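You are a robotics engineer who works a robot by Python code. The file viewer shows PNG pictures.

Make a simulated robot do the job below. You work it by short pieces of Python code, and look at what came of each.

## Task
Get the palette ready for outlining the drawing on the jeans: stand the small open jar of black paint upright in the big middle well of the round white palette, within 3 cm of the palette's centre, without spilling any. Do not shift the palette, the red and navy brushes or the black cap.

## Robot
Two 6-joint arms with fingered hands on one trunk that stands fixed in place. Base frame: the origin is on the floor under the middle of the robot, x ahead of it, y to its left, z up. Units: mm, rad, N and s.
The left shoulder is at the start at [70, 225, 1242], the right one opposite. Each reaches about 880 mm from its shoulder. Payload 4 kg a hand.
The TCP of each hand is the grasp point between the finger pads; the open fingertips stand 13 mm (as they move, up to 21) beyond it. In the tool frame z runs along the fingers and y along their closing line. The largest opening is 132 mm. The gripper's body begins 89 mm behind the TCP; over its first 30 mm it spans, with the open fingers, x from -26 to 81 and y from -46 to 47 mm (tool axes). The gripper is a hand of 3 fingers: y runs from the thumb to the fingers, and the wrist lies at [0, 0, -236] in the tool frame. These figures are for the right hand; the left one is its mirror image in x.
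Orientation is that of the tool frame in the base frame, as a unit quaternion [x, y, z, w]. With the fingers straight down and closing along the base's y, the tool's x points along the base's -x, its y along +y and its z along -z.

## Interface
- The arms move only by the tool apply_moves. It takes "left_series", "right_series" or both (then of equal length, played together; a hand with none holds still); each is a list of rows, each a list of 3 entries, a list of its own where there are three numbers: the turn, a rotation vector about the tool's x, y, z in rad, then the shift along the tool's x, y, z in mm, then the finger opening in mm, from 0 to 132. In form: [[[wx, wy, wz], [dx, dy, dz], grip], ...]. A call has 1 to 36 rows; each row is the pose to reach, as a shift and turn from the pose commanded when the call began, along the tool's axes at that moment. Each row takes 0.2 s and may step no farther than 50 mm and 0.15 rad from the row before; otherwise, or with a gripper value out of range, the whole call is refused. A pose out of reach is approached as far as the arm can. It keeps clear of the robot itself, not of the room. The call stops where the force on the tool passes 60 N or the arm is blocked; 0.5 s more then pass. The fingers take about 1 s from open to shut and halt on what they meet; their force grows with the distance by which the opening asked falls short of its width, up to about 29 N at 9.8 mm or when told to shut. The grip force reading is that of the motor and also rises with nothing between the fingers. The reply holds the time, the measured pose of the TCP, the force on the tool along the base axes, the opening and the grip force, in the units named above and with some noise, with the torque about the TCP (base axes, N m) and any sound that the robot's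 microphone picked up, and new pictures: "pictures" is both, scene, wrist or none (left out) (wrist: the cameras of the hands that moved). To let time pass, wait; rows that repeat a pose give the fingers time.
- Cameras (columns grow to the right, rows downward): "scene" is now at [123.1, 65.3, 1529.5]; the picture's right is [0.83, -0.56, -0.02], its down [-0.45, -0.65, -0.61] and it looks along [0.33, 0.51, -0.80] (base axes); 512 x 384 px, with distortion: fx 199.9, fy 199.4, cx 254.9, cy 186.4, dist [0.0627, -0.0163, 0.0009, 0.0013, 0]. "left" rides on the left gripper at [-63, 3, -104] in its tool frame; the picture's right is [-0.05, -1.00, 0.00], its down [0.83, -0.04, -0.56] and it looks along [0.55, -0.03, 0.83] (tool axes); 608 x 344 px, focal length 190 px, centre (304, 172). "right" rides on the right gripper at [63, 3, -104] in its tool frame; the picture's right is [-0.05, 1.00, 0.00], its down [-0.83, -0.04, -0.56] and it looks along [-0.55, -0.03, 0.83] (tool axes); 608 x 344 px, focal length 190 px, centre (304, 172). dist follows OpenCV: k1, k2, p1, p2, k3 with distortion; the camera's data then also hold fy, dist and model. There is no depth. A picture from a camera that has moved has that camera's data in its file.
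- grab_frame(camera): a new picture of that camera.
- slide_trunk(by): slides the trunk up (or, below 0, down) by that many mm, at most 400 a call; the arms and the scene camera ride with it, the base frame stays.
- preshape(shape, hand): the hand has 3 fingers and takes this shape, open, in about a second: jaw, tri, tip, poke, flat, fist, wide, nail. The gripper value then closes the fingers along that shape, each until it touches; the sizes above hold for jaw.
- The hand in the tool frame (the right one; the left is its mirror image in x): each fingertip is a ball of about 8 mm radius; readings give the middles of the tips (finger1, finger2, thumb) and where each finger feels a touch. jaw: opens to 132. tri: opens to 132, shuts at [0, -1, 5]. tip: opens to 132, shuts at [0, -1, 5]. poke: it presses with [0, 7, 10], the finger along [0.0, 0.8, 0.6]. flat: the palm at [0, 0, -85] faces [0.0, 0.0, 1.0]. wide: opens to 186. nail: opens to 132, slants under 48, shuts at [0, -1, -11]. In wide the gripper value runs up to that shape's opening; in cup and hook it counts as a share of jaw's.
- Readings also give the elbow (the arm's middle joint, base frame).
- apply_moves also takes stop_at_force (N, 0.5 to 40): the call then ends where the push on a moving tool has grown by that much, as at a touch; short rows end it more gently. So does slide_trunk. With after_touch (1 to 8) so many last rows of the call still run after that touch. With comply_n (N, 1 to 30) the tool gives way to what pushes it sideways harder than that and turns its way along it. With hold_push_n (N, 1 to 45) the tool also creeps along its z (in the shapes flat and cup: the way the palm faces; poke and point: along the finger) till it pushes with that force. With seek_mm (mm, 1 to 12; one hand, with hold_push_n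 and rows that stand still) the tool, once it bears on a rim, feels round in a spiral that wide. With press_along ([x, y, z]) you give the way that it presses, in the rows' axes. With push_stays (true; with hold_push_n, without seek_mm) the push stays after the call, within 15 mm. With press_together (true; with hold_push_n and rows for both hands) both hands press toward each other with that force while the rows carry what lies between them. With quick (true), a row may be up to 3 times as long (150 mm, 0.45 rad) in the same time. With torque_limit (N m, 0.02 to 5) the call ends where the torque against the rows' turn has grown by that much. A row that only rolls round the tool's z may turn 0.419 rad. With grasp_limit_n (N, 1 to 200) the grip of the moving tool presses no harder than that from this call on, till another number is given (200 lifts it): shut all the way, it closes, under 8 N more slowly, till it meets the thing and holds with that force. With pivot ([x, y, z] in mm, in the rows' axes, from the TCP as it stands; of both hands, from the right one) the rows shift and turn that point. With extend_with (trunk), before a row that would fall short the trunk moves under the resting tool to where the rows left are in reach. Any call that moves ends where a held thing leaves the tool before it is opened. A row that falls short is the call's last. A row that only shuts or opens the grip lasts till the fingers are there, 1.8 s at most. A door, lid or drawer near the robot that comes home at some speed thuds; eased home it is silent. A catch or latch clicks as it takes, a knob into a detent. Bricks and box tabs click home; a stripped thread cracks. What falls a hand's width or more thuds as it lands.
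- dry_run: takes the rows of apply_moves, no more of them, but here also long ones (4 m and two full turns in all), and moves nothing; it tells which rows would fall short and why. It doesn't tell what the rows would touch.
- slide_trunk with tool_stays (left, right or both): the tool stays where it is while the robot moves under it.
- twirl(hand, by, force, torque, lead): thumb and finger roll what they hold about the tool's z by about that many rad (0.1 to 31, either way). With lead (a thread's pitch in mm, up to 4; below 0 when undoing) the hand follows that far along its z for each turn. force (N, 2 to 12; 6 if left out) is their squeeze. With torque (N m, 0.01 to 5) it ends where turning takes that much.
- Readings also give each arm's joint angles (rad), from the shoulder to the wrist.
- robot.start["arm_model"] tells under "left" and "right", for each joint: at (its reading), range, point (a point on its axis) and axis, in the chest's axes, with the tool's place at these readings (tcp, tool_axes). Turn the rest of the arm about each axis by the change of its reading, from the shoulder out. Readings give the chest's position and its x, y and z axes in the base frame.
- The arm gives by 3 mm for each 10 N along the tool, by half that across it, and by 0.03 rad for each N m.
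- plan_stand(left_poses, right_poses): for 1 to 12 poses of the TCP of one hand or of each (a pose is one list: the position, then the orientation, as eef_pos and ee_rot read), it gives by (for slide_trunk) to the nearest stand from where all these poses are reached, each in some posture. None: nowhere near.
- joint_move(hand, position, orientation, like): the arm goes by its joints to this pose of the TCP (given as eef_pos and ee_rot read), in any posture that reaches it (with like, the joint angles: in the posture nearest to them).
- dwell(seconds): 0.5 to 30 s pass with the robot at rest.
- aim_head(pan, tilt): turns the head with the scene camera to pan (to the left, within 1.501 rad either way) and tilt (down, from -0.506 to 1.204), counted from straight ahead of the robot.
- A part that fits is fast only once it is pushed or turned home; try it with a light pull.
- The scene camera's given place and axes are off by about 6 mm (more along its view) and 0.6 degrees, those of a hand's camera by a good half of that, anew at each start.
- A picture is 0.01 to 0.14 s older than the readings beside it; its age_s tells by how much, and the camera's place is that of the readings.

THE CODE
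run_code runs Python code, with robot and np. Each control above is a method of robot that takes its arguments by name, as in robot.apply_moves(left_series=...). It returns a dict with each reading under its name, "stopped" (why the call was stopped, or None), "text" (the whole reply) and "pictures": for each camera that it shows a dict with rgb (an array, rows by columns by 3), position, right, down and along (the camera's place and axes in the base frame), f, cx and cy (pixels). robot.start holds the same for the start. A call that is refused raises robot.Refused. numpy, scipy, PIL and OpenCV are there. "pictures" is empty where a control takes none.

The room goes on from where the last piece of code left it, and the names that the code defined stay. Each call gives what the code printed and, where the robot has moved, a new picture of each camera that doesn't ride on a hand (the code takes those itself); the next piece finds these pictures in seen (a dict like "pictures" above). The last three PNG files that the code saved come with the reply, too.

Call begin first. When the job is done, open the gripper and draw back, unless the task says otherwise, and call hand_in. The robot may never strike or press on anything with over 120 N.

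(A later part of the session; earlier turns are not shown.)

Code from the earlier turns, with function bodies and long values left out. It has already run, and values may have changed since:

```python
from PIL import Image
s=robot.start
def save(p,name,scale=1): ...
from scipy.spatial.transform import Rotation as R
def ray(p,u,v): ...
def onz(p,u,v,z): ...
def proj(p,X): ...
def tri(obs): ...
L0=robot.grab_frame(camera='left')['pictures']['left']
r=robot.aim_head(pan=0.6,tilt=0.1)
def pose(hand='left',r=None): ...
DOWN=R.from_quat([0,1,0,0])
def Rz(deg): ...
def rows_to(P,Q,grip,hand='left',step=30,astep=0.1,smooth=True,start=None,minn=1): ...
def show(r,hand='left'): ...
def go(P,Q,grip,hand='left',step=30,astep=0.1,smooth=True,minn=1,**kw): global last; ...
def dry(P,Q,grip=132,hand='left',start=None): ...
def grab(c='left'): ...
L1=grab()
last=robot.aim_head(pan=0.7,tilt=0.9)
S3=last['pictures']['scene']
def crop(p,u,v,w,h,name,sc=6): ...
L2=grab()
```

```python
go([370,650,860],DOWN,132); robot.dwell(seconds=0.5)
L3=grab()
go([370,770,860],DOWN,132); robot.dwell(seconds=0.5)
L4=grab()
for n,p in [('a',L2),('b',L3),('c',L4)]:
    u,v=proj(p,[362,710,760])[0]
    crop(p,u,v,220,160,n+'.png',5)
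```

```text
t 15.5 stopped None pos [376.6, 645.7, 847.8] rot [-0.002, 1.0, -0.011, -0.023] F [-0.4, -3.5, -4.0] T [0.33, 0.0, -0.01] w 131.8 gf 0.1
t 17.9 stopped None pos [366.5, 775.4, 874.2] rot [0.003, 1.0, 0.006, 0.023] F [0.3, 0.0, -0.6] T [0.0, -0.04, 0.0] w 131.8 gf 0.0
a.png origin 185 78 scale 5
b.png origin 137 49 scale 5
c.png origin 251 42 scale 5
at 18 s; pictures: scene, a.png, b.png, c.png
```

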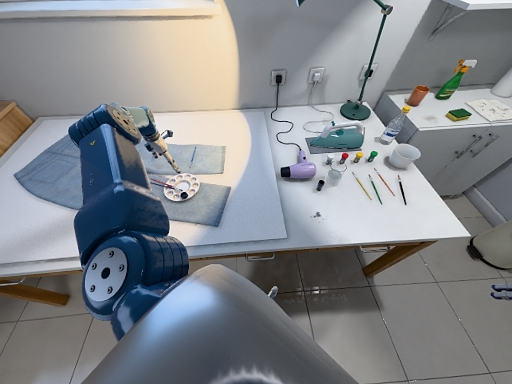

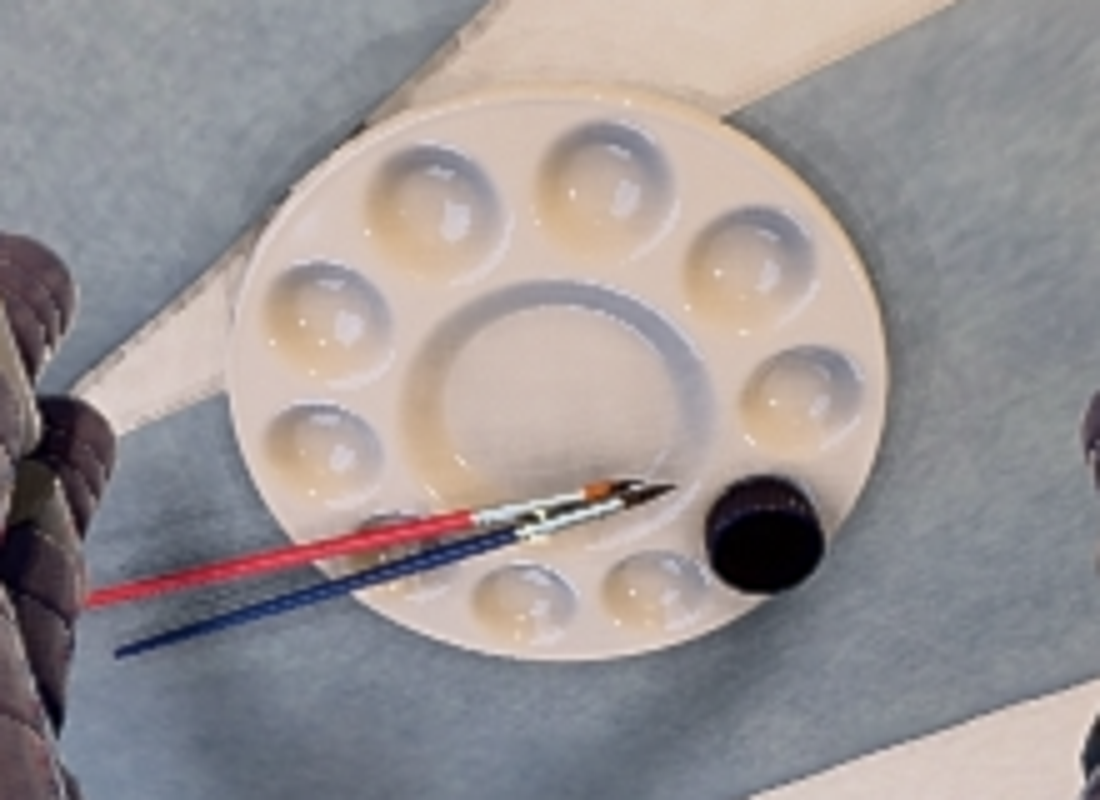

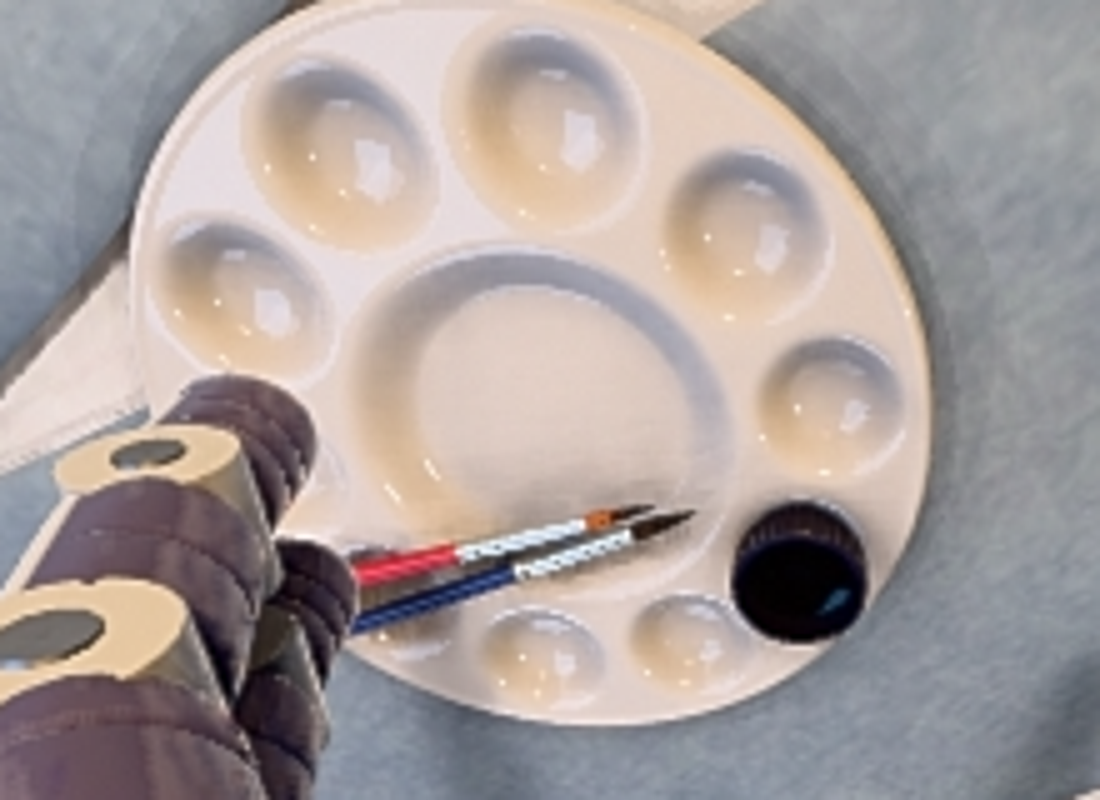

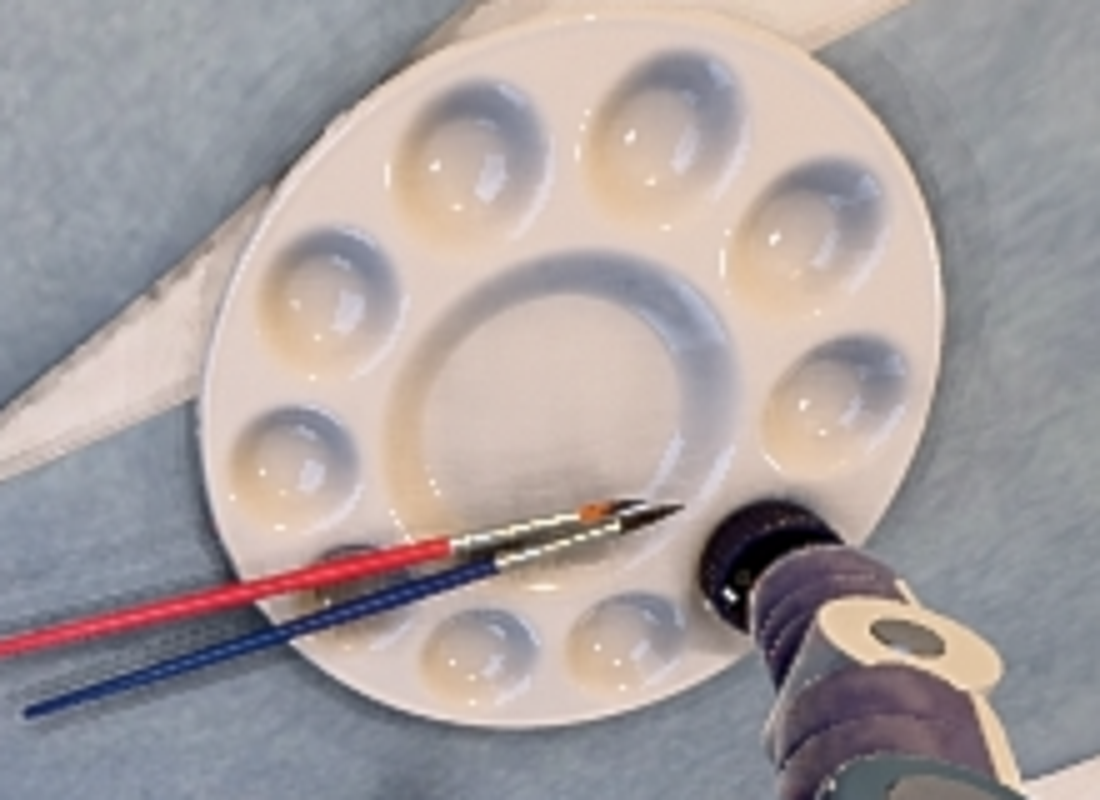

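```python
last=robot.dwell(seconds=0.5); show(last); print(last['left_joint angles'],last['chest position'],last['chest axes'])
AM=s['arm_model']['left']
def fk_c(q):
    Rm=np.eye(3);t=np.zeros(3)
    for i in range(7):
        a=np.array(AM['axis'][i])
        if np.linalg.norm(a)<.5: continue
        Ri=R.from_rotvec(a/np.linalg.norm(a)*(q[i]-AM['at'][i])).as_matrix(); pt=np.array(AM['point'][i])
        t=Rm@(pt-Ri@pt)+t; Rm=Rm@Ri
    return Rm@np.array(AM['tcp'])+t, Rm@np.array(AM['tool_axes']).T
def fk(q,cp,ca):
    p_,R_=fk_c(q); C=np.array(ca).T
    return np.array(cp)+C@p_, C@R_
print(fk(last['left_joint angles'],last['chest position'],last['chest axes']))
from scipy.optimize import least_squares
idx=[0,1,3,4,5,6]
def ik(P,Q,q0,dz=0):
    cp=np.array(last['chest position'])+[0,0,dz]; ca=last['chest axes']
    def f(x):
        q=np.zeros(7);q[idx]=x; p_,R_=fk(q,cp,ca)
        return np.r_[p_-P,300*(Q.inv()*R.from_matrix(R_)).as_rotvec()]
    o=least_squares(f,np.array(q0)[idx]); q=np.zeros(7);q[idx]=o.x
    return q,np.linalg.norm(o.fun),np.linalg.svd(o.jac)[1][-1]
q0=last['left_joint angles']
for P in [[420,700,870],[370,650,860],[370,770,860],[366,710,800],[366,710,870]]:
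    for dz in [60,0,-60,-120]:
        print(P,dz,*ik(np.array(P),DOWN,q0,dz))
for dz in [0,-30,-60,-90,-120]:
    print('jar',dz,*ik(np.array([785,195,780]),DOWN,s['left_joint angles'],dz))
def cv(o,sc,x,y): return (o[0]+(x+.5)/sc-.5,o[1]+(y+.5)/sc-.5)
oa,ob,oc=(185,78),(137,49),(251,42)
def t3(a,b,c): return tri([(L2,*cv(oa,5,*a)),(L3,*cv(ob,5,*b)),(L4,*cv(oc,5,*c))])
print('navy tip',t3((678,486),(696,513),(684,507)))
print('red tip',t3((646,481),(655,508),(648,502)))
print('red ferr',t3((472,518),(456,555),(450,546)))
print('navy ferr',t3((517,534),(515,573),(497,565)))
```

```text
t 18.9 stopped None pos [366.6, 775.3, 874.4] rot [0.003, 1.0, 0.006, 0.022] F [0.3, -0.9, -0.6] T [0.02, 0.01, -0.01] w 131.8 gf 0.0
[1.984, 1.232, 0.0, 0.73, -0.405, -0.986, 0.579] [24.0, -1.0, 1241.7] [[0.9998, 0.0005, -0.0192], [-0.0005, 1.0, 0.0], [0.0192, 0.0, 0.9998]]
(array([348.962, 773.984, 882.742]), array([[-0.998,  0.006,  0.063],
       [ 0.007,  1.   ,  0.015],
       [-0.063,  0.016, -0.998]]))
[420, 700, 870] 60 [ 1.61   0.947  0.     0.692 -0.041 -0.902  0.649] 2.248012175418307e-13 36.6707474757236
[420, 700, 870] 0 [ 1.937  1.041  0.     0.865 -0.394 -0.935  0.801] 1.1061261584621142e-11 39.8632687202156
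[420, 700, 870] -60 [ 2.221  1.116  0.     0.958 -0.678 -1.05   0.932] 2.959701002283273e-13 39.88910533650777
[420, 700, 870] -120 [ 2.45   1.153  0.     0.995 -0.858 -1.198  1.006] 3.44858429468105e-13 40.155930377303065
[370, 650, 860] 60 [ 2.025  1.172  0.     1.212 -0.705 -0.674  1.025] 3.3516522386468663e-13 36.15436184459407
[370, 650, 860] 0 [ 2.557  1.468  0.     1.328 -1.316 -1.03   1.287] 9.823892481624113e-12 13.300202561725518
[370, 650, 860] -60 [ 2.869  1.571  0.     1.314 -1.497 -1.336  1.303] 14.508171467204104 0.0017173210526104212
[370, 650, 860] -120 [ 3.058  1.571  0.     1.301 -1.544 -1.536  1.3  ] 22.383339050542784 0.0009208692684107908
[370, 770, 860] 60 [ 1.133  0.988  0.     0.187  0.397 -1.141  0.464] 10.61855758822278 0.0007199991862783607
[370, 770, 860] 0 [ 1.487  1.052  0.     0.381  0.08  -1.149  0.487] 4.1349369649547723e-13 13.816309674384145
[370, 770, 860] -60 [ 1.929  1.14   0.     0.605 -0.357 -1.147  0.609] 4.880606231941407e-13 24.120270143828176
[370, 770, 860] -120 [ 2.237  1.187  0.     0.678 -0.648 -1.252  0.706] 3.3292299059625776e-13 25.679679685126104
[366, 710, 800] 60 [ 1.335  0.946  0.     0.617  0.26  -0.831  0.46 ] 1.7400488673123597e-13 33.80781258219207
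[366, 710, 800] 0 [ 1.747  1.086  0.     0.876 -0.22  -0.79   0.646] 3.360142538833017e-11 37.26229272970331
[366, 710, 800] -60 [ 2.157  1.242  0.     1.023 -0.729 -0.905  0.893] 4.0313191616853507e-13 31.389088004526776
[366, 710, 800] -120 [ 2.64   1.434  0.     1.111 -1.217 -1.184  1.075] 2.7208605360338863e-13 16.322353743724552
[366, 710, 870] 60 [ 1.813  1.111  0.     0.906 -0.305 -0.798  0.688] 1.4578672443448782e-11 36.48920915932469
[366, 710, 870] 0 [ 2.23   1.27   0.     1.042 -0.811 -0.939  0.93 ] 2.0666229313478832e-13 29.941108423766604
[366, 710, 870] -60 [ 2.748  1.481  0.     1.12  -1.314 -1.256  1.097] 2.1366032467581238e-11 10.91407769133479
[366, 710, 870] -120 [ 3.089  1.571  0.     1.116 -1.547 -1.533  1.115] 4.80964837219784 0.00023926382825968328
jar 0 [ 1.337 -0.039  0.     0.187 -0.01  -0.985  1.612] 87.09162462555885 0.002934628670202757
jar -30 [ 1.379 -0.04   0.     0.187 -0.008 -1.038  1.612] 79.71600054310633 0.0007057335668003301
jar -60 [ 1.421 -0.04   0.     0.187 -0.006 -1.09   1.612] 73.38714150677325 0.000542511386596702
jar -90 [ 1.464 -0.04   0.     0.187 -0.004 -1.142  1.612] 68.10503848356825 0.002344040711980943
jar -120 [ 1.507 -0.041  0.     0.187 -0.003 -1.192  1.612] 63.868500576586094 0.001391538145481495
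navy tip (array([342.078, 677.267, 769.969]), [1.7433283549108713, 1.270023802914141, 0.537132400470347])
red tip (array([343.125, 686.048, 770.197]), [2.1254509961749655, 1.5146926034806418, 0.7020351277658214])
red ferr (array([330.497, 731.262, 772.743]), [2.3708528223559395, 1.7662502658202068, 0.6618410049107067])
navy ferr (array([325.67 , 719.129, 772.142]), [1.9583454729241423, 1.4922121559762185, 0.5102771075623692])
at 19 s; pictures: scene
```

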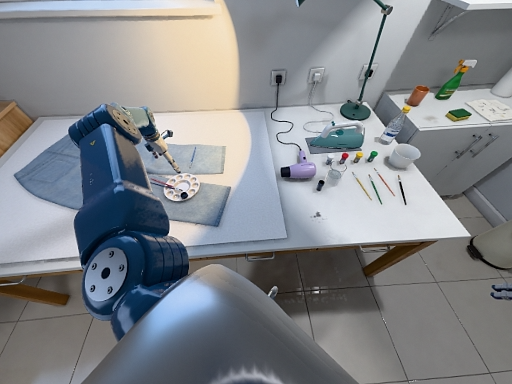

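```python
EX=R.from_rotvec([0,0.0193,0]).as_matrix()
def fk(q,cp,ca):
    p_,R_=fk_c(q); C=np.array(ca).T
    return EX@(np.array(cp)+C@p_), EX@C@R_
print(fk(last['left_joint angles'],last['chest position'],last['chest axes'])[0],last['left_eef_pos'])
def ORI(tilt,yaw): return Rz(yaw)*R.from_euler('y',-tilt,degrees=True)*DOWN
print(ORI(30,0).as_matrix())
from scipy.spatial.transform import Slerp
def check(wps,dz=0,n=6,q=None):
    q=q if q is not None else last['left_joint angles']
    for (P0,Q0),(P1,Q1) in zip(wps[:-1],wps[1:]):
        sl=Slerp([0,1],R.concatenate([Q0,Q1]))
        for t in np.linspace(0,1,n+1)[1:]:
            P=np.array(P0)*(1-t)+np.array(P1)*t
            q,e,sv=ik(P,sl(t),q,dz); print(P.round(0),q,round(e,1),round(sv,1))
    return q
check([pose(),([470,700,950],DOWN),([650,450,960],ORI(20,0)),([770,200,930],ORI(35,0))],n=4)
for tilt in [15,20,25,30,35,40]:
    for dz in [0,-100,-200]:
        print(tilt,dz,*ik(np.array([785,195,780]),ORI(tilt,0),s['left_joint angles'],dz))
```

```text
[365.933 773.984 875.843] [366.6, 775.3, 874.4]
[[-0.866  0.     0.5  ]
 [ 0.     1.     0.   ]
 [-0.5    0.    -0.866]]
[392. 756. 893.] [ 2.064  1.196  0.     0.779 -0.491 -1.012  0.677] 0.0 28.2
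[418. 738. 912.] [ 2.127  1.153  0.     0.824 -0.553 -1.04   0.768] 0.0 32.6
[444. 719. 931.] [ 2.151  1.093  0.     0.843 -0.559 -1.072  0.833] 0.0 37.0
[470. 700. 950.] [ 2.15   1.024  0.     0.838 -0.531 -1.11   0.879] 0.0 40.7
[515. 638. 952.] [ 2.289  0.987  0.     1.093 -0.629 -0.95   1.079] 0.0 51.1
[560. 575. 955.] [ 2.317  0.893  0.     1.252 -0.614 -0.788  1.219] 0.0 57.2
[605. 512. 958.] [ 2.294  0.753  0.     1.35  -0.527 -0.621  1.309] 0.0 59.9
[650. 450. 960.] [ 2.248  0.586  0.     1.393 -0.382 -0.468  1.351] 0.0 59.6
[680. 388. 952.] [ 2.2    0.424  0.     1.432 -0.251 -0.328  1.391] 0.0 53.7
[710. 325. 945.] [ 2.143  0.255  0.     1.423 -0.084 -0.22   1.398] 0.0 42.8
[740. 262. 938.] [ 2.078  0.092  0.     1.365  0.037 -0.149  1.442] 0.0 29.0
[770. 200. 930.] [ 1.999 -0.054  0.     1.254 -0.091 -0.116  1.714] 0.0 21.2
15 0 [ 1.32  -0.044  0.     0.187 -0.029 -0.81   1.627] 24.644176663795967 0.0007231691454779515
15 -100 [ 1.476 -0.046  0.     0.187 -0.02  -1.003  1.623] 2.741653137328899 0.0005524692874397041
15 -200 [ 1.785 -0.048  0.     0.494 -0.004 -1.009  1.62 ] 2.69665898934873e-13 31.209172726452863
20 0 [ 1.306 -0.045  0.     0.187 -0.039 -0.733  1.635] 11.197478380128732 0.00021915522257529238
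20 -100 [ 1.672 -0.049  0.     0.613 -0.02  -0.691  1.633] 4.2882881759688657e-13 44.35845994511915
20 -200 [ 1.908 -0.051  0.     0.767 -0.002 -0.773  1.623] 2.3862537740221456e-13 57.30046725579548
25 0 [ 1.361 -0.046  0.     0.333 -0.052 -0.573  1.651] 2.4313865925223007e-13 16.734570115131394
25 -100 [ 1.752 -0.052  0.     0.813 -0.03  -0.484  1.647] 1.7489393617814024e-12 64.58478233233667
25 -200 [ 1.98  -0.055  0.     0.942 -0.004 -0.582  1.629] 1.4448803747737078e-13 73.46136164993626
30 0 [ 1.476 -0.049  0.     0.616 -0.092 -0.319  1.697] 1.8912729970759605e-13 46.17954376994064
30 -100 [ 1.798 -0.055  0.     0.953 -0.056 -0.304  1.677] 4.184594713084453e-12 51.87740529990673
30 -200 [ 2.028 -0.059  0.     1.077 -0.012 -0.408  1.64 ] 2.650140471384788e-13 73.93123338107137
35 0 [ 1.517 -0.051  0.     0.756 -0.238 -0.136  1.846] 3.5477506021317148e-12 20.22636296109475
35 -100 [ 1.825 -0.058  0.     1.059 -0.154 -0.138  1.777] 1.793826212735187e-13 23.216046580008804
35 -200 [ 2.06  -0.063  0.     1.187 -0.035 -0.243  1.667] 8.501688342690081e-13 44.78377851141668
40 0 [ 1.533 -0.053  0.     0.849  0.838  0.048  0.771] 5.249633395697673e-13 5.13384508561603
40 -100 [ 1.837 -0.061  0.     1.143  0.862  0.035  0.764] 1.7779194932531353e-13 4.043242249306873
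40 -200 [ 2.079 -0.066  0.     1.278 -0.158 -0.085  1.793] 2.6271020450088e-13 15.40724054101414
at 19 s; pictures: none, as the robot has not moved
```

```python
print('table corner',onz(S3,1410/3,708/3,738),onz(S3,860/3,745/3,738))
go([470,700,950],DOWN,132)
go([650,450,960],ORI(20,0),132)
last=robot.slide_trunk(by=-150,tool_stays='left'); show(last); print(last['chest position'],last['right_eef_pos'])
check([pose(),([770,200,930],ORI(22,0))],n=4)
dry([770,200,930],ORI(22,0))
```

```text
table corner [ 952.581 -366.038  738.   ] [440.555 151.055 738.   ]
t 20.8 stopped None pos [471.0, 697.6, 950.1] rot [-0.002, 1.0, 0.006, 0.004] F [0.5, 0.3, 0.4] T [0.01, -0.01, -0.01] w 131.8 gf 0.1
t 24.8 stopped None pos [650.2, 450.2, 959.9] rot [0.002, 0.985, 0.001, 0.17] F [0.5, 0.1, 0.4] T [-0.02, 0.03, -0.03] w 131.8 gf 0.0
t 27.8 stopped None pos [650.5, 450.7, 960.3] rot [0.001, 0.985, 0.002, 0.171] F [0.1, 0.4, -0.2] T [0.02, 0.0, -0.01] w 131.8 gf 0.0
[20.9, -0.0, 1093.0] [626.0, -418.9, 788.2]
[680. 388. 953.] [ 2.443  0.387  0.     1.322 -0.277 -0.734  1.433] 0.0 84.5
[710. 325. 945.] [ 2.364  0.225  0.     1.261 -0.139 -0.715  1.468] 0.0 89.5
[740. 263. 938.] [ 2.273  0.078  0.     1.143 -0.036 -0.737  1.523] 0.0 86.1
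[770. 200. 930.] [ 2.157 -0.047  0.     0.949  0.012 -0.805  1.609] 0.0 71.8
every row is in reach
left fingertips at the last pose, as now bent (base frame): [[782.0, 274.0, 929.0], [760.0, 274.0, 920.0], [771.0, 125.0, 925.0]]
at 28 s; pictures: scene
```

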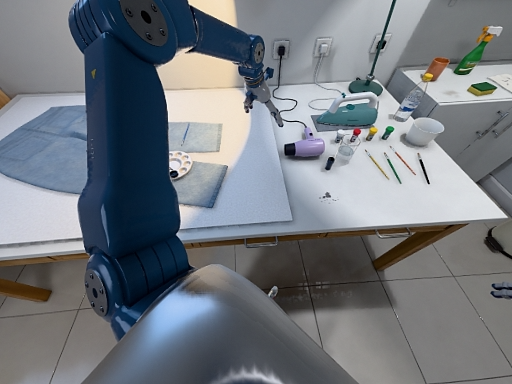

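```python
S4=seen['scene']
go([760,250,920],ORI(22,0),132); robot.dwell(seconds=0.5)
J1=grab(); save(J1,'a.png',2)
go([760,160,920],ORI(22,0),132); robot.dwell(seconds=0.5)
J2=grab(); save(J2,'b.png',2)
```

```text
t 30.6 stopped None pos [758.7, 250.2, 918.8] rot [0.0, 0.982, 0.002, 0.19] F [-0.5, 0.4, 0.7] T [0.0, 0.0, 0.0] w 131.8 gf 0.1
t 32.6 stopped None pos [760.3, 160.9, 920.9] rot [0.002, 0.981, 0.003, 0.192] F [0.0, -0.3, -0.7] T [0.02, 0.0, 0.0] w 131.8 gf 0.0
at 33 s; pictures: scene, a.png, b.png
```

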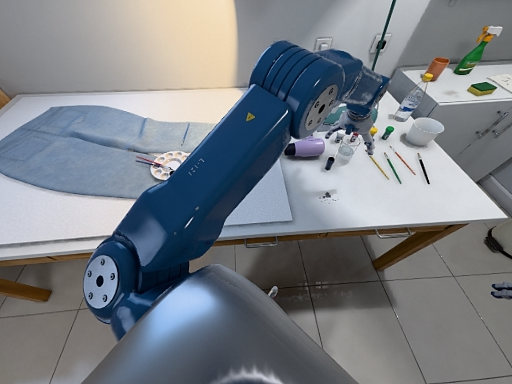

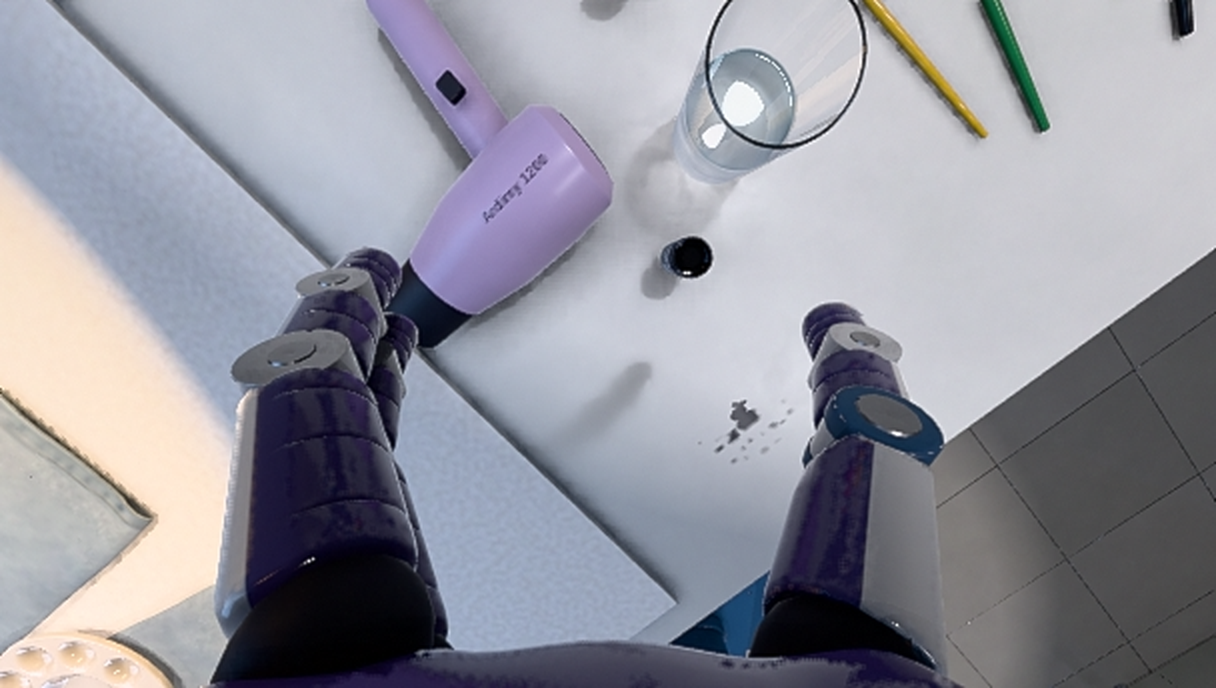

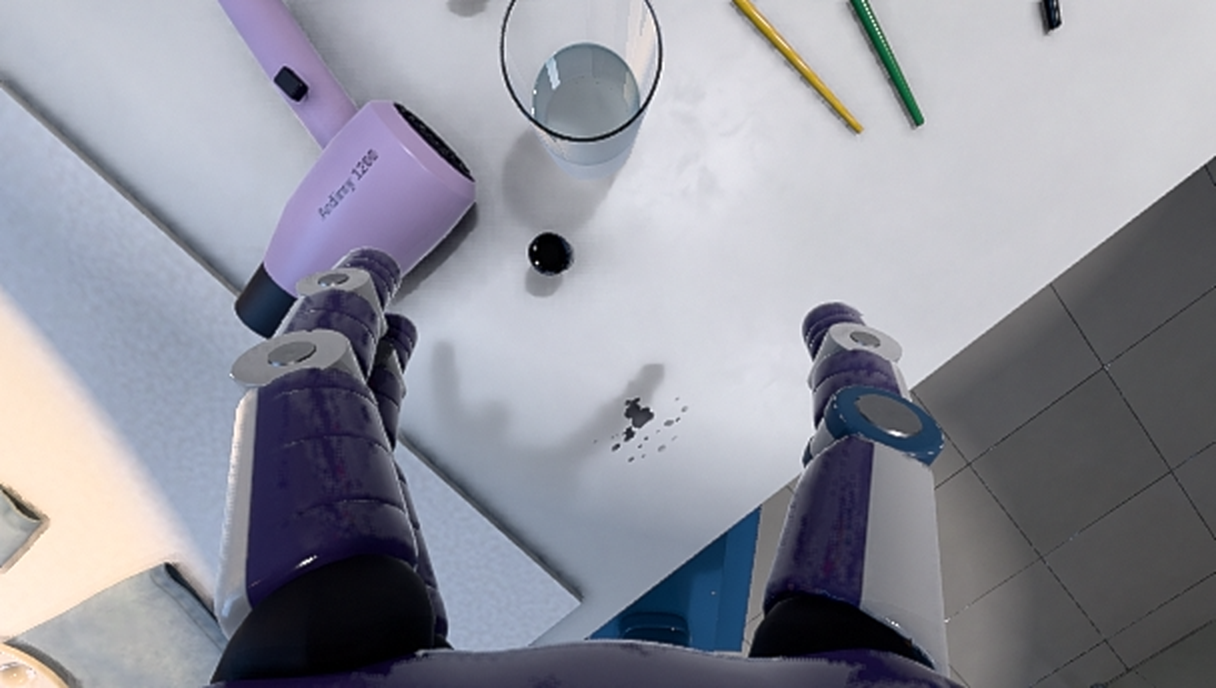

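```python
def t2(a,b): return tri([(J1,*cv((0,0),2,*a)),(J2,*cv((0,0),2,*b))])
print('jar top',t2((692,256),(549,253)))
print('stain',t2((744,415),(639,412)))
print('yellow end',t2((984,134),(859,130)))
print('glass rim near',t2((776,147),(583,139)))
print('glass rim L',t2((707,62),(502,50)), 'R',t2((865,45),(661,50)))
print('dryer corner',t2((612,185),(475,185)),t2((612,205),(475,203)))
print('text',t2((487,217),(323,213)))
crop(J1,343,128,60,50,'a.png',14); crop(J2,275,128,60,50,'b.png',14); crop(S4,335,158,70,50,'c.png',14)
```

```text
jar top (array([786.304, 198.655, 797.473]), [0.003030171486806264, 0.003030171486678053])
stain (array([662.613, 130.549, 742.246]), [0.6750219990699171, 0.6750219990698243])
yellow end (array([881.732, -11.083, 748.905]), [0.3106571991311567, 0.31065719913116185])
glass rim near (array([835.38 , 176.711, 850.399]), [0.3974962999916045, 0.3974962999918615])
glass rim L (array([867.698, 212.278, 852.063]), [0.9132448523050933, 0.9132448523045369]) R (array([875.452, 143.896, 850.518]), [2.1728473431662314, 2.172847343166347])
dryer corner (array([828.445, 249.95 , 775.108]), [0.8177501296392955, 0.8177501296390645]) (array([816.388, 249.374, 777.629]), [0.18789568993423714, 0.18789568993424935])
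text (array([801.078, 318.279, 818.811]), [0.39469270499008074, 0.39469270499012027])
a.png origin 313 103 scale 14
b.png origin 245 103 scale 14
c.png origin 300 133 scale 14
at 33 s; pictures: a.png, b.png, c.png
```

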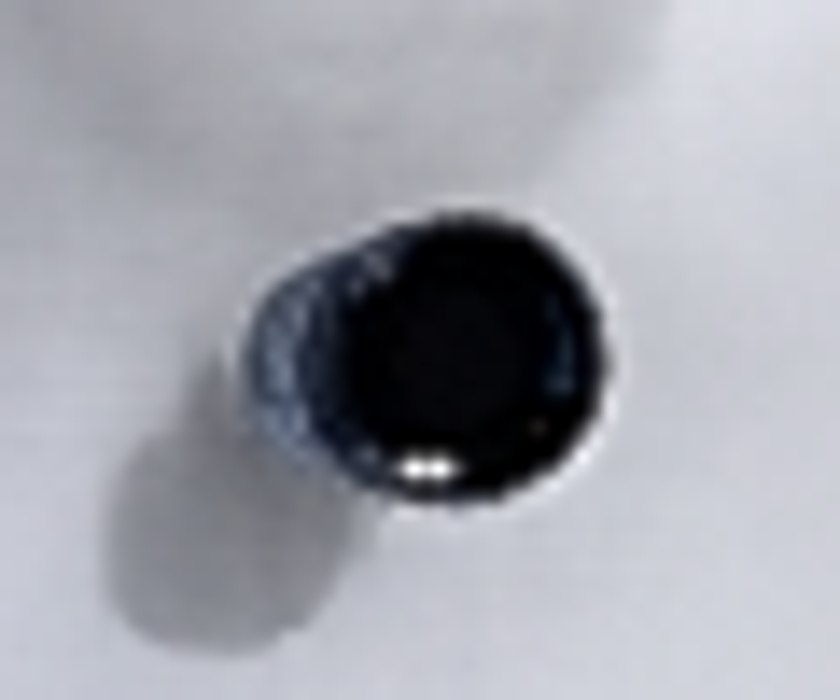

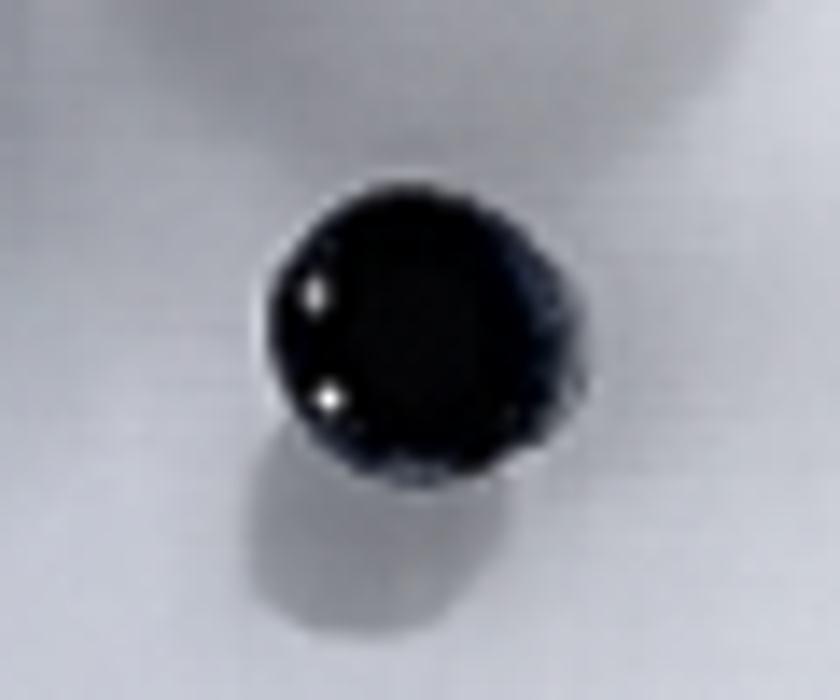

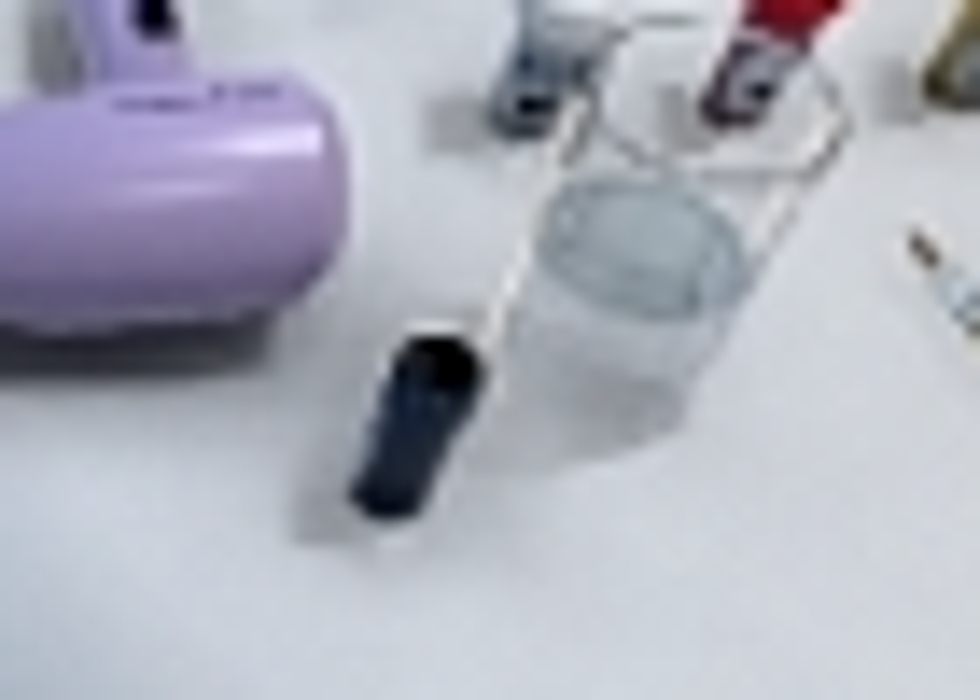

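```python
def grip(w,n=1,**kw):
    global last
    last=robot.apply_moves(left_series=[[[0,0,0],[0,0,0],w]]*n,**kw); show(last); print(last['left_fingertips']); return last
ims=[]
for sh in ['tip','tri','jaw']:
    last=robot.preshape(shape=sh,hand='left'); print(sh,last['left_fingertips'])
    grip(50); grip(26)
    ims.append(grab()['rgb'])
    if sh=='jaw': sc_=grab('scene')
Image.fromarray(np.vstack(ims)).resize((912,1548),Image.LANCZOS).save('a.png')
crop(sc_,355,130,120,100,'b.png',8)
```

```text
tip [[-12.2, 74.2, 6.0], [11.1, 74.3, 4.9], [0.3, -75.1, 3.6]]
t 36.0 stopped None pos [760.1, 160.6, 920.6] rot [0.002, 0.981, 0.002, 0.192] F [0.3, -0.4, 0.0] T [-0.02, 0.0, 0.01] w 47.6 gf 0.1
[[-11.7, 31.1, 4.8], [11.4, 31.3, 5.1], [-0.3, -34.5, 4.1]]
t 37.5 stopped None pos [760.1, 160.6, 920.6] rot [0.002, 0.981, 0.002, 0.192] F [-0.1, 0.3, 1.0] T [0.02, -0.02, 0.0] w 24.7 gf 0.0
[[-12.2, 21.1, 4.8], [11.9, 21.2, 5.4], [0.0, -21.8, 3.8]]
tri [[-12.4, 71.6, 5.7], [12.4, 72.5, 5.9], [0.1, -74.0, 4.9]]
t 40.6 stopped None pos [760.1, 160.6, 920.6] rot [0.002, 0.981, 0.002, 0.192] F [-0.8, -0.4, -0.1] T [0.02, 0.02, 0.0] w 49.5 gf 0.0
[[-12.0, 31.3, 5.0], [12.0, 31.8, 5.1], [0.5, -32.9, 3.8]]
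t 41.9 stopped None pos [760.1, 160.6, 920.6] rot [0.002, 0.981, 0.002, 0.192] F [0.8, -0.8, 0.9] T [-0.04, 0.0, -0.02] w 26.4 gf 0.1
[[-11.8, 18.9, 4.6], [11.0, 18.9, 4.2], [0.2, -17.8, 2.6]]
jaw [[-12.3, 72.1, 5.8], [12.3, 71.7, 5.8], [0.5, -74.0, 4.7]]
t 45.1 stopped None pos [760.2, 160.6, 920.6] rot [0.002, 0.981, 0.002, 0.192] F [-1.1, 0.2, 0.7] T [-0.01, 0.03, -0.03] w 50.3 gf 0.1
[[-11.1, 31.8, 5.2], [11.8, 32.1, 4.8], [-0.2, -33.7, 4.6]]
t 46.4 stopped None pos [760.1, 160.6, 920.6] rot [0.002, 0.981, 0.002, 0.192] F [-0.4, -0.1, -0.1] T [-0.01, 0.01, 0.01] w 25.1 gf 0.0
[[-11.5, 19.4, 5.0], [12.0, 19.8, 4.6], [-0.2, -20.8, 2.9]]
b.png origin 295 80 scale 8
at 46 s; pictures: scene, a.png, b.png
```

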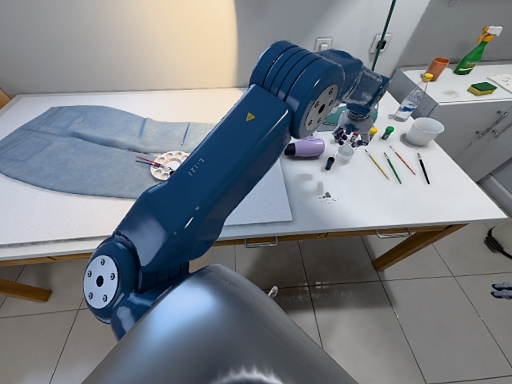

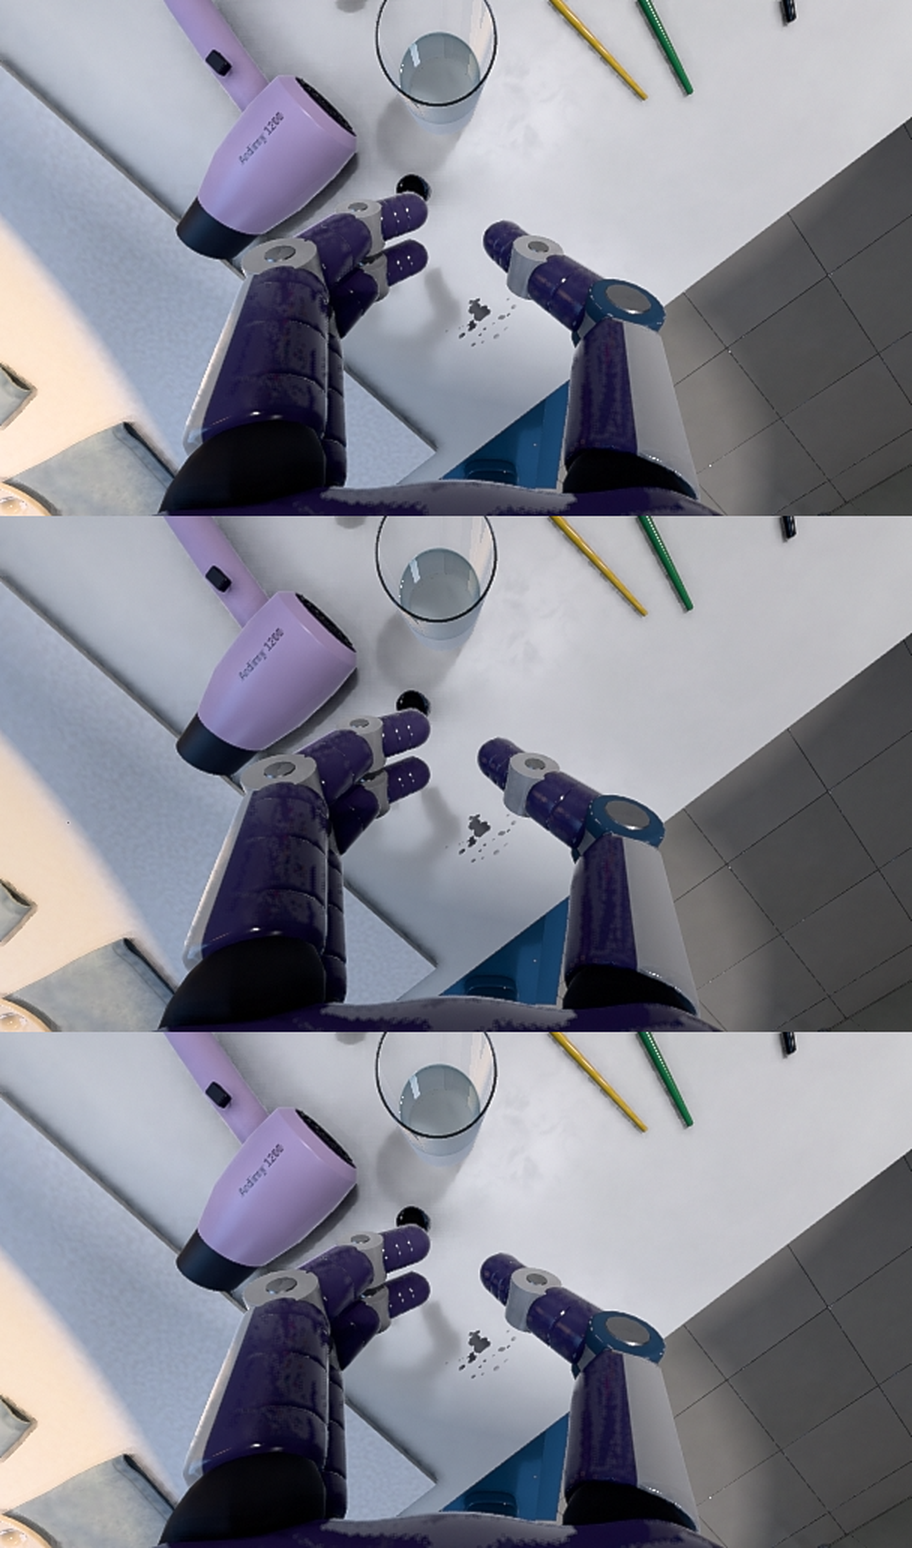

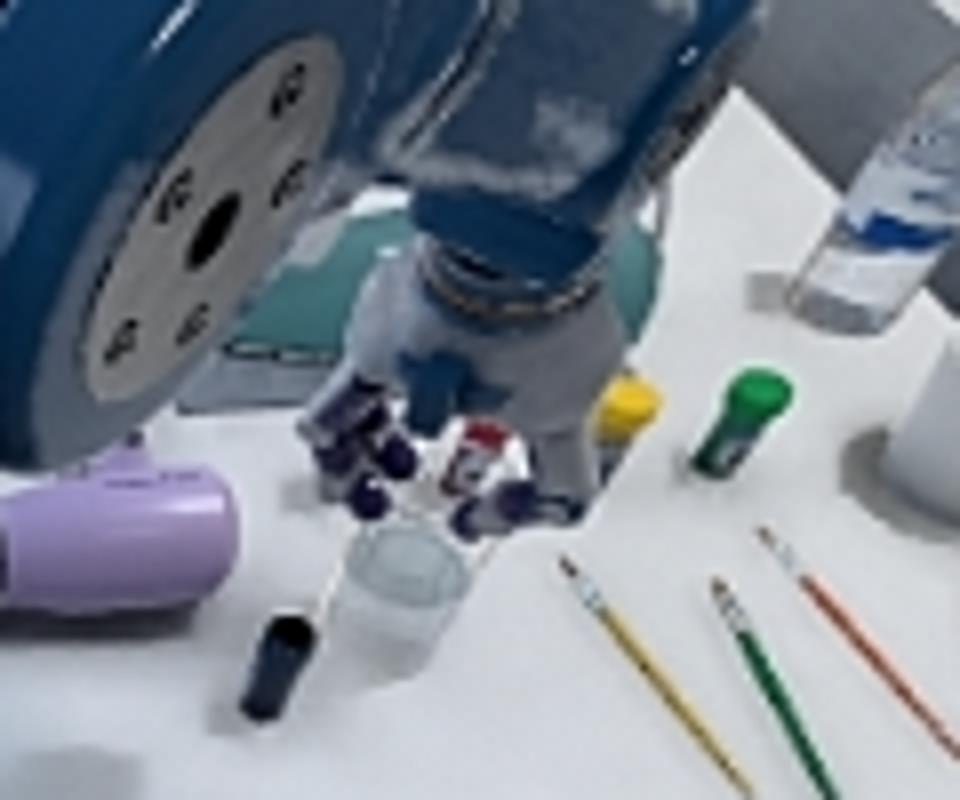

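```python
def fitc(data,x0):
    def f(x):
        return np.array([np.linalg.norm(onz(p,*cv(o,sc,*uv),x[2])[:2]-x[:2])-x[3] for p,o,sc,pts in data for uv in pts])
    o=least_squares(f,x0); return o.x,np.std(o.fun)
print('floor',fitc([(L2,oa,5,[(560,305),(442,400),(678,400),(475,335),(645,335),(462,465),(660,465)]),(L3,ob,5,[(530,286),(417,400),(692,430),(450,315),(630,320),(438,478)]),(L4,oc,5,[(575,294),(425,430),(680,390),(470,340),(650,320),(672,450),(432,490)])],[362,710,755,28]))
print('welltop',fitc([(L2,oa,5,[(560,278),(402,410),(718,410),(600,545)]),(L3,ob,5,[(510,245),(348,390),(735,430),(600,597)]),(L4,oc,5,[(590,250),(385,440),(742,385),(545,590)])],[362,710,765,38]))
print('rim',fitc([(L2,oa,5,[(230,360),(887,380),(560,660),(800,180),(300,190),(330,580)]),(L3,ob,5,[(132,250),(931,400),(610,724),(830,150),(400,668)]),(L4,oc,5,[(203,420),(943,320),(530,727),(620,12),(290,175),(860,80)])],[362,710,765,85]))
print(last['chest position'],last['trunk travel left (down, up)'])
qj=last['left_joint angles']
for tilt in [16,18,20]:
    for dz in [0,-70]:
        for z in [780,860]:
            print('jar',tilt,dz,z,*ik(np.array([786,199,z]),ORI(tilt,15),qj,dz))
for yaw in [-15,15,45]:
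    for dz in [150,205]:
        for z in [785,830,870]:
            print('pal',yaw,dz,z,*ik(np.array([368,710,z]),ORI(18,yaw),[1.98,1.2,0,.9,-.4,-.9,.6],dz))
```

```text
floor (array([356.08 , 708.95 , 759.774,  30.721]), np.float64(1.3113523472685413))
welltop (array([356.919, 708.969, 767.522,  40.264]), np.float64(1.334016492863003))
rim (array([356.91 , 708.511, 766.685,  82.366]), np.float64(1.1297942429112229))
[21.0, -0.0, 1093.0] [-625.0, 215.0]
jar 16 0 780 [ 1.601 -0.068  0.     0.29  -0.103 -1.03   1.942] 3.356576627923263e-13 10.815864466452986
jar 16 0 860 [ 1.816 -0.069  0.     0.47  -0.085 -1.063  1.934] 4.3917868428620637e-13 28.733586857350787
jar 16 -70 780 [ 1.783 -0.069  0.     0.435 -0.087 -1.065  1.934] 6.518234934385349e-13 25.31440905904343
jar 16 -70 860 [ 1.859 -0.068  0.     0.336 -0.075 -1.24   1.916] 3.548345693630145e-13 15.19835084125581
jar 18 0 780 [ 1.701 -0.073  0.     0.501 -0.121 -0.887  1.969] 1.7037014940482312e-13 32.39233732796288
jar 18 0 860 [ 1.879 -0.075  0.     0.603 -0.099 -0.96   1.952] 1.0043121036401532e-11 41.62286170955089
jar 18 -70 780 [ 1.851 -0.074  0.     0.579 -0.102 -0.957  1.954] 2.790876847345145e-13 39.44364575418747
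jar 18 -70 860 [ 1.953 -0.074  0.     0.53  -0.084 -1.107  1.932] 2.5490784006920903e-13 34.30794312626793
jar 20 0 780 [ 1.753 -0.079  0.     0.617 -0.144 -0.791  1.997] 2.8616636766896113e-13 43.89348365873401
jar 20 0 860 [ 1.923 -0.08   0.     0.702 -0.116 -0.874  1.973] 8.37838543871413e-14 50.94763751091457
jar 20 -70 780 [ 1.898 -0.08   0.     0.682 -0.119 -0.869  1.975] 3.5949863510270876e-13 49.24572287085538
jar 20 -70 860 [ 2.009 -0.079  0.     0.648 -0.097 -1.012  1.948] 5.16259326842559e-13 45.490768313663274
pal -15 150 785 [ 1.858  1.304  0.     0.988  0.092 -0.653 -0.06 ] 5.222805892008587e-13 24.116517806683653
pal -15 150 830 [ 2.43   1.571  0.     1.029 -0.782 -0.822  0.401] 9.530592917053964 0.0003109554452562303
pal -15 150 870 [ 2.559  1.571  0.     0.969 -0.874 -0.974  0.438] 25.88556786386481 0.00011876539134963433
pal -15 205 785 [ 1.352  1.083  0.     0.775  0.786 -0.768 -0.357] 9.693746215460838e-12 41.16446947305337
pal -15 205 830 [ 1.755  1.258  0.     0.959  0.257 -0.662 -0.15 ] 2.942310863809311e-13 28.728958186435577
pal -15 205 870 [ 2.385  1.571  0.     1.051 -0.748 -0.768  0.384] 2.936757392050756 0.00017714977528718765
pal 15 150 785 [ 2.319  1.571  0.     1.19  -1.    -0.514  1.151] 3.361284144532027 0.00023590755497868672
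pal 15 150 830 [ 2.448  1.571  0.     1.126 -1.052 -0.688  1.154] 28.3260849667815 0.0012283205917055662
pal 15 150 870 [ 2.584  1.571  0.     1.07  -1.118 -0.857  1.162] 45.94812570565519 0.0007993876870427377
pal 15 205 785 [ 1.601  1.162  0.     1.044  0.633 -0.404  0.1  ] 3.535745443951831e-13 38.233644757706045
pal 15 205 830 [ 2.456  1.681  0.     1.188 -1.225 -0.585  1.234] 9.390282521528287e-13 14.472577988337669
pal 15 205 870 [ 2.4    1.571  0.     1.146 -1.027 -0.627  1.147] 21.187883053659068 0.0004210755777597268
pal 45 150 785 [ 2.364  1.571  0.     1.303 -1.55  -0.54   2.175] 4.7384415701723155 0.0002583990931377172
pal 45 150 830 [ 2.496  1.571  0.     1.261 -1.523 -0.707  2.101] 30.064359226453224 4.688844467914241e-05
pal 45 150 870 [ 2.631  1.571  0.     1.225 -1.526 -0.873  2.051] 47.978142769176294 0.0008395247364297122
pal 45 205 785 [ 1.706  1.158  0.     1.174  3.212  0.152 -2.025] 7.237295232264716e-13 14.445304967401725
pal 45 205 830 [ 2.243  1.499  0.     1.306 -1.453 -0.435  2.179] 8.74305077288896e-13 9.969404279798823
pal 45 205 870 [ 2.448  1.571  0.     1.274 -1.526 -0.648  2.121] 22.877056722410114 0.0014497014031277379
at 46 s; pictures: none, as the robot has not moved
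```

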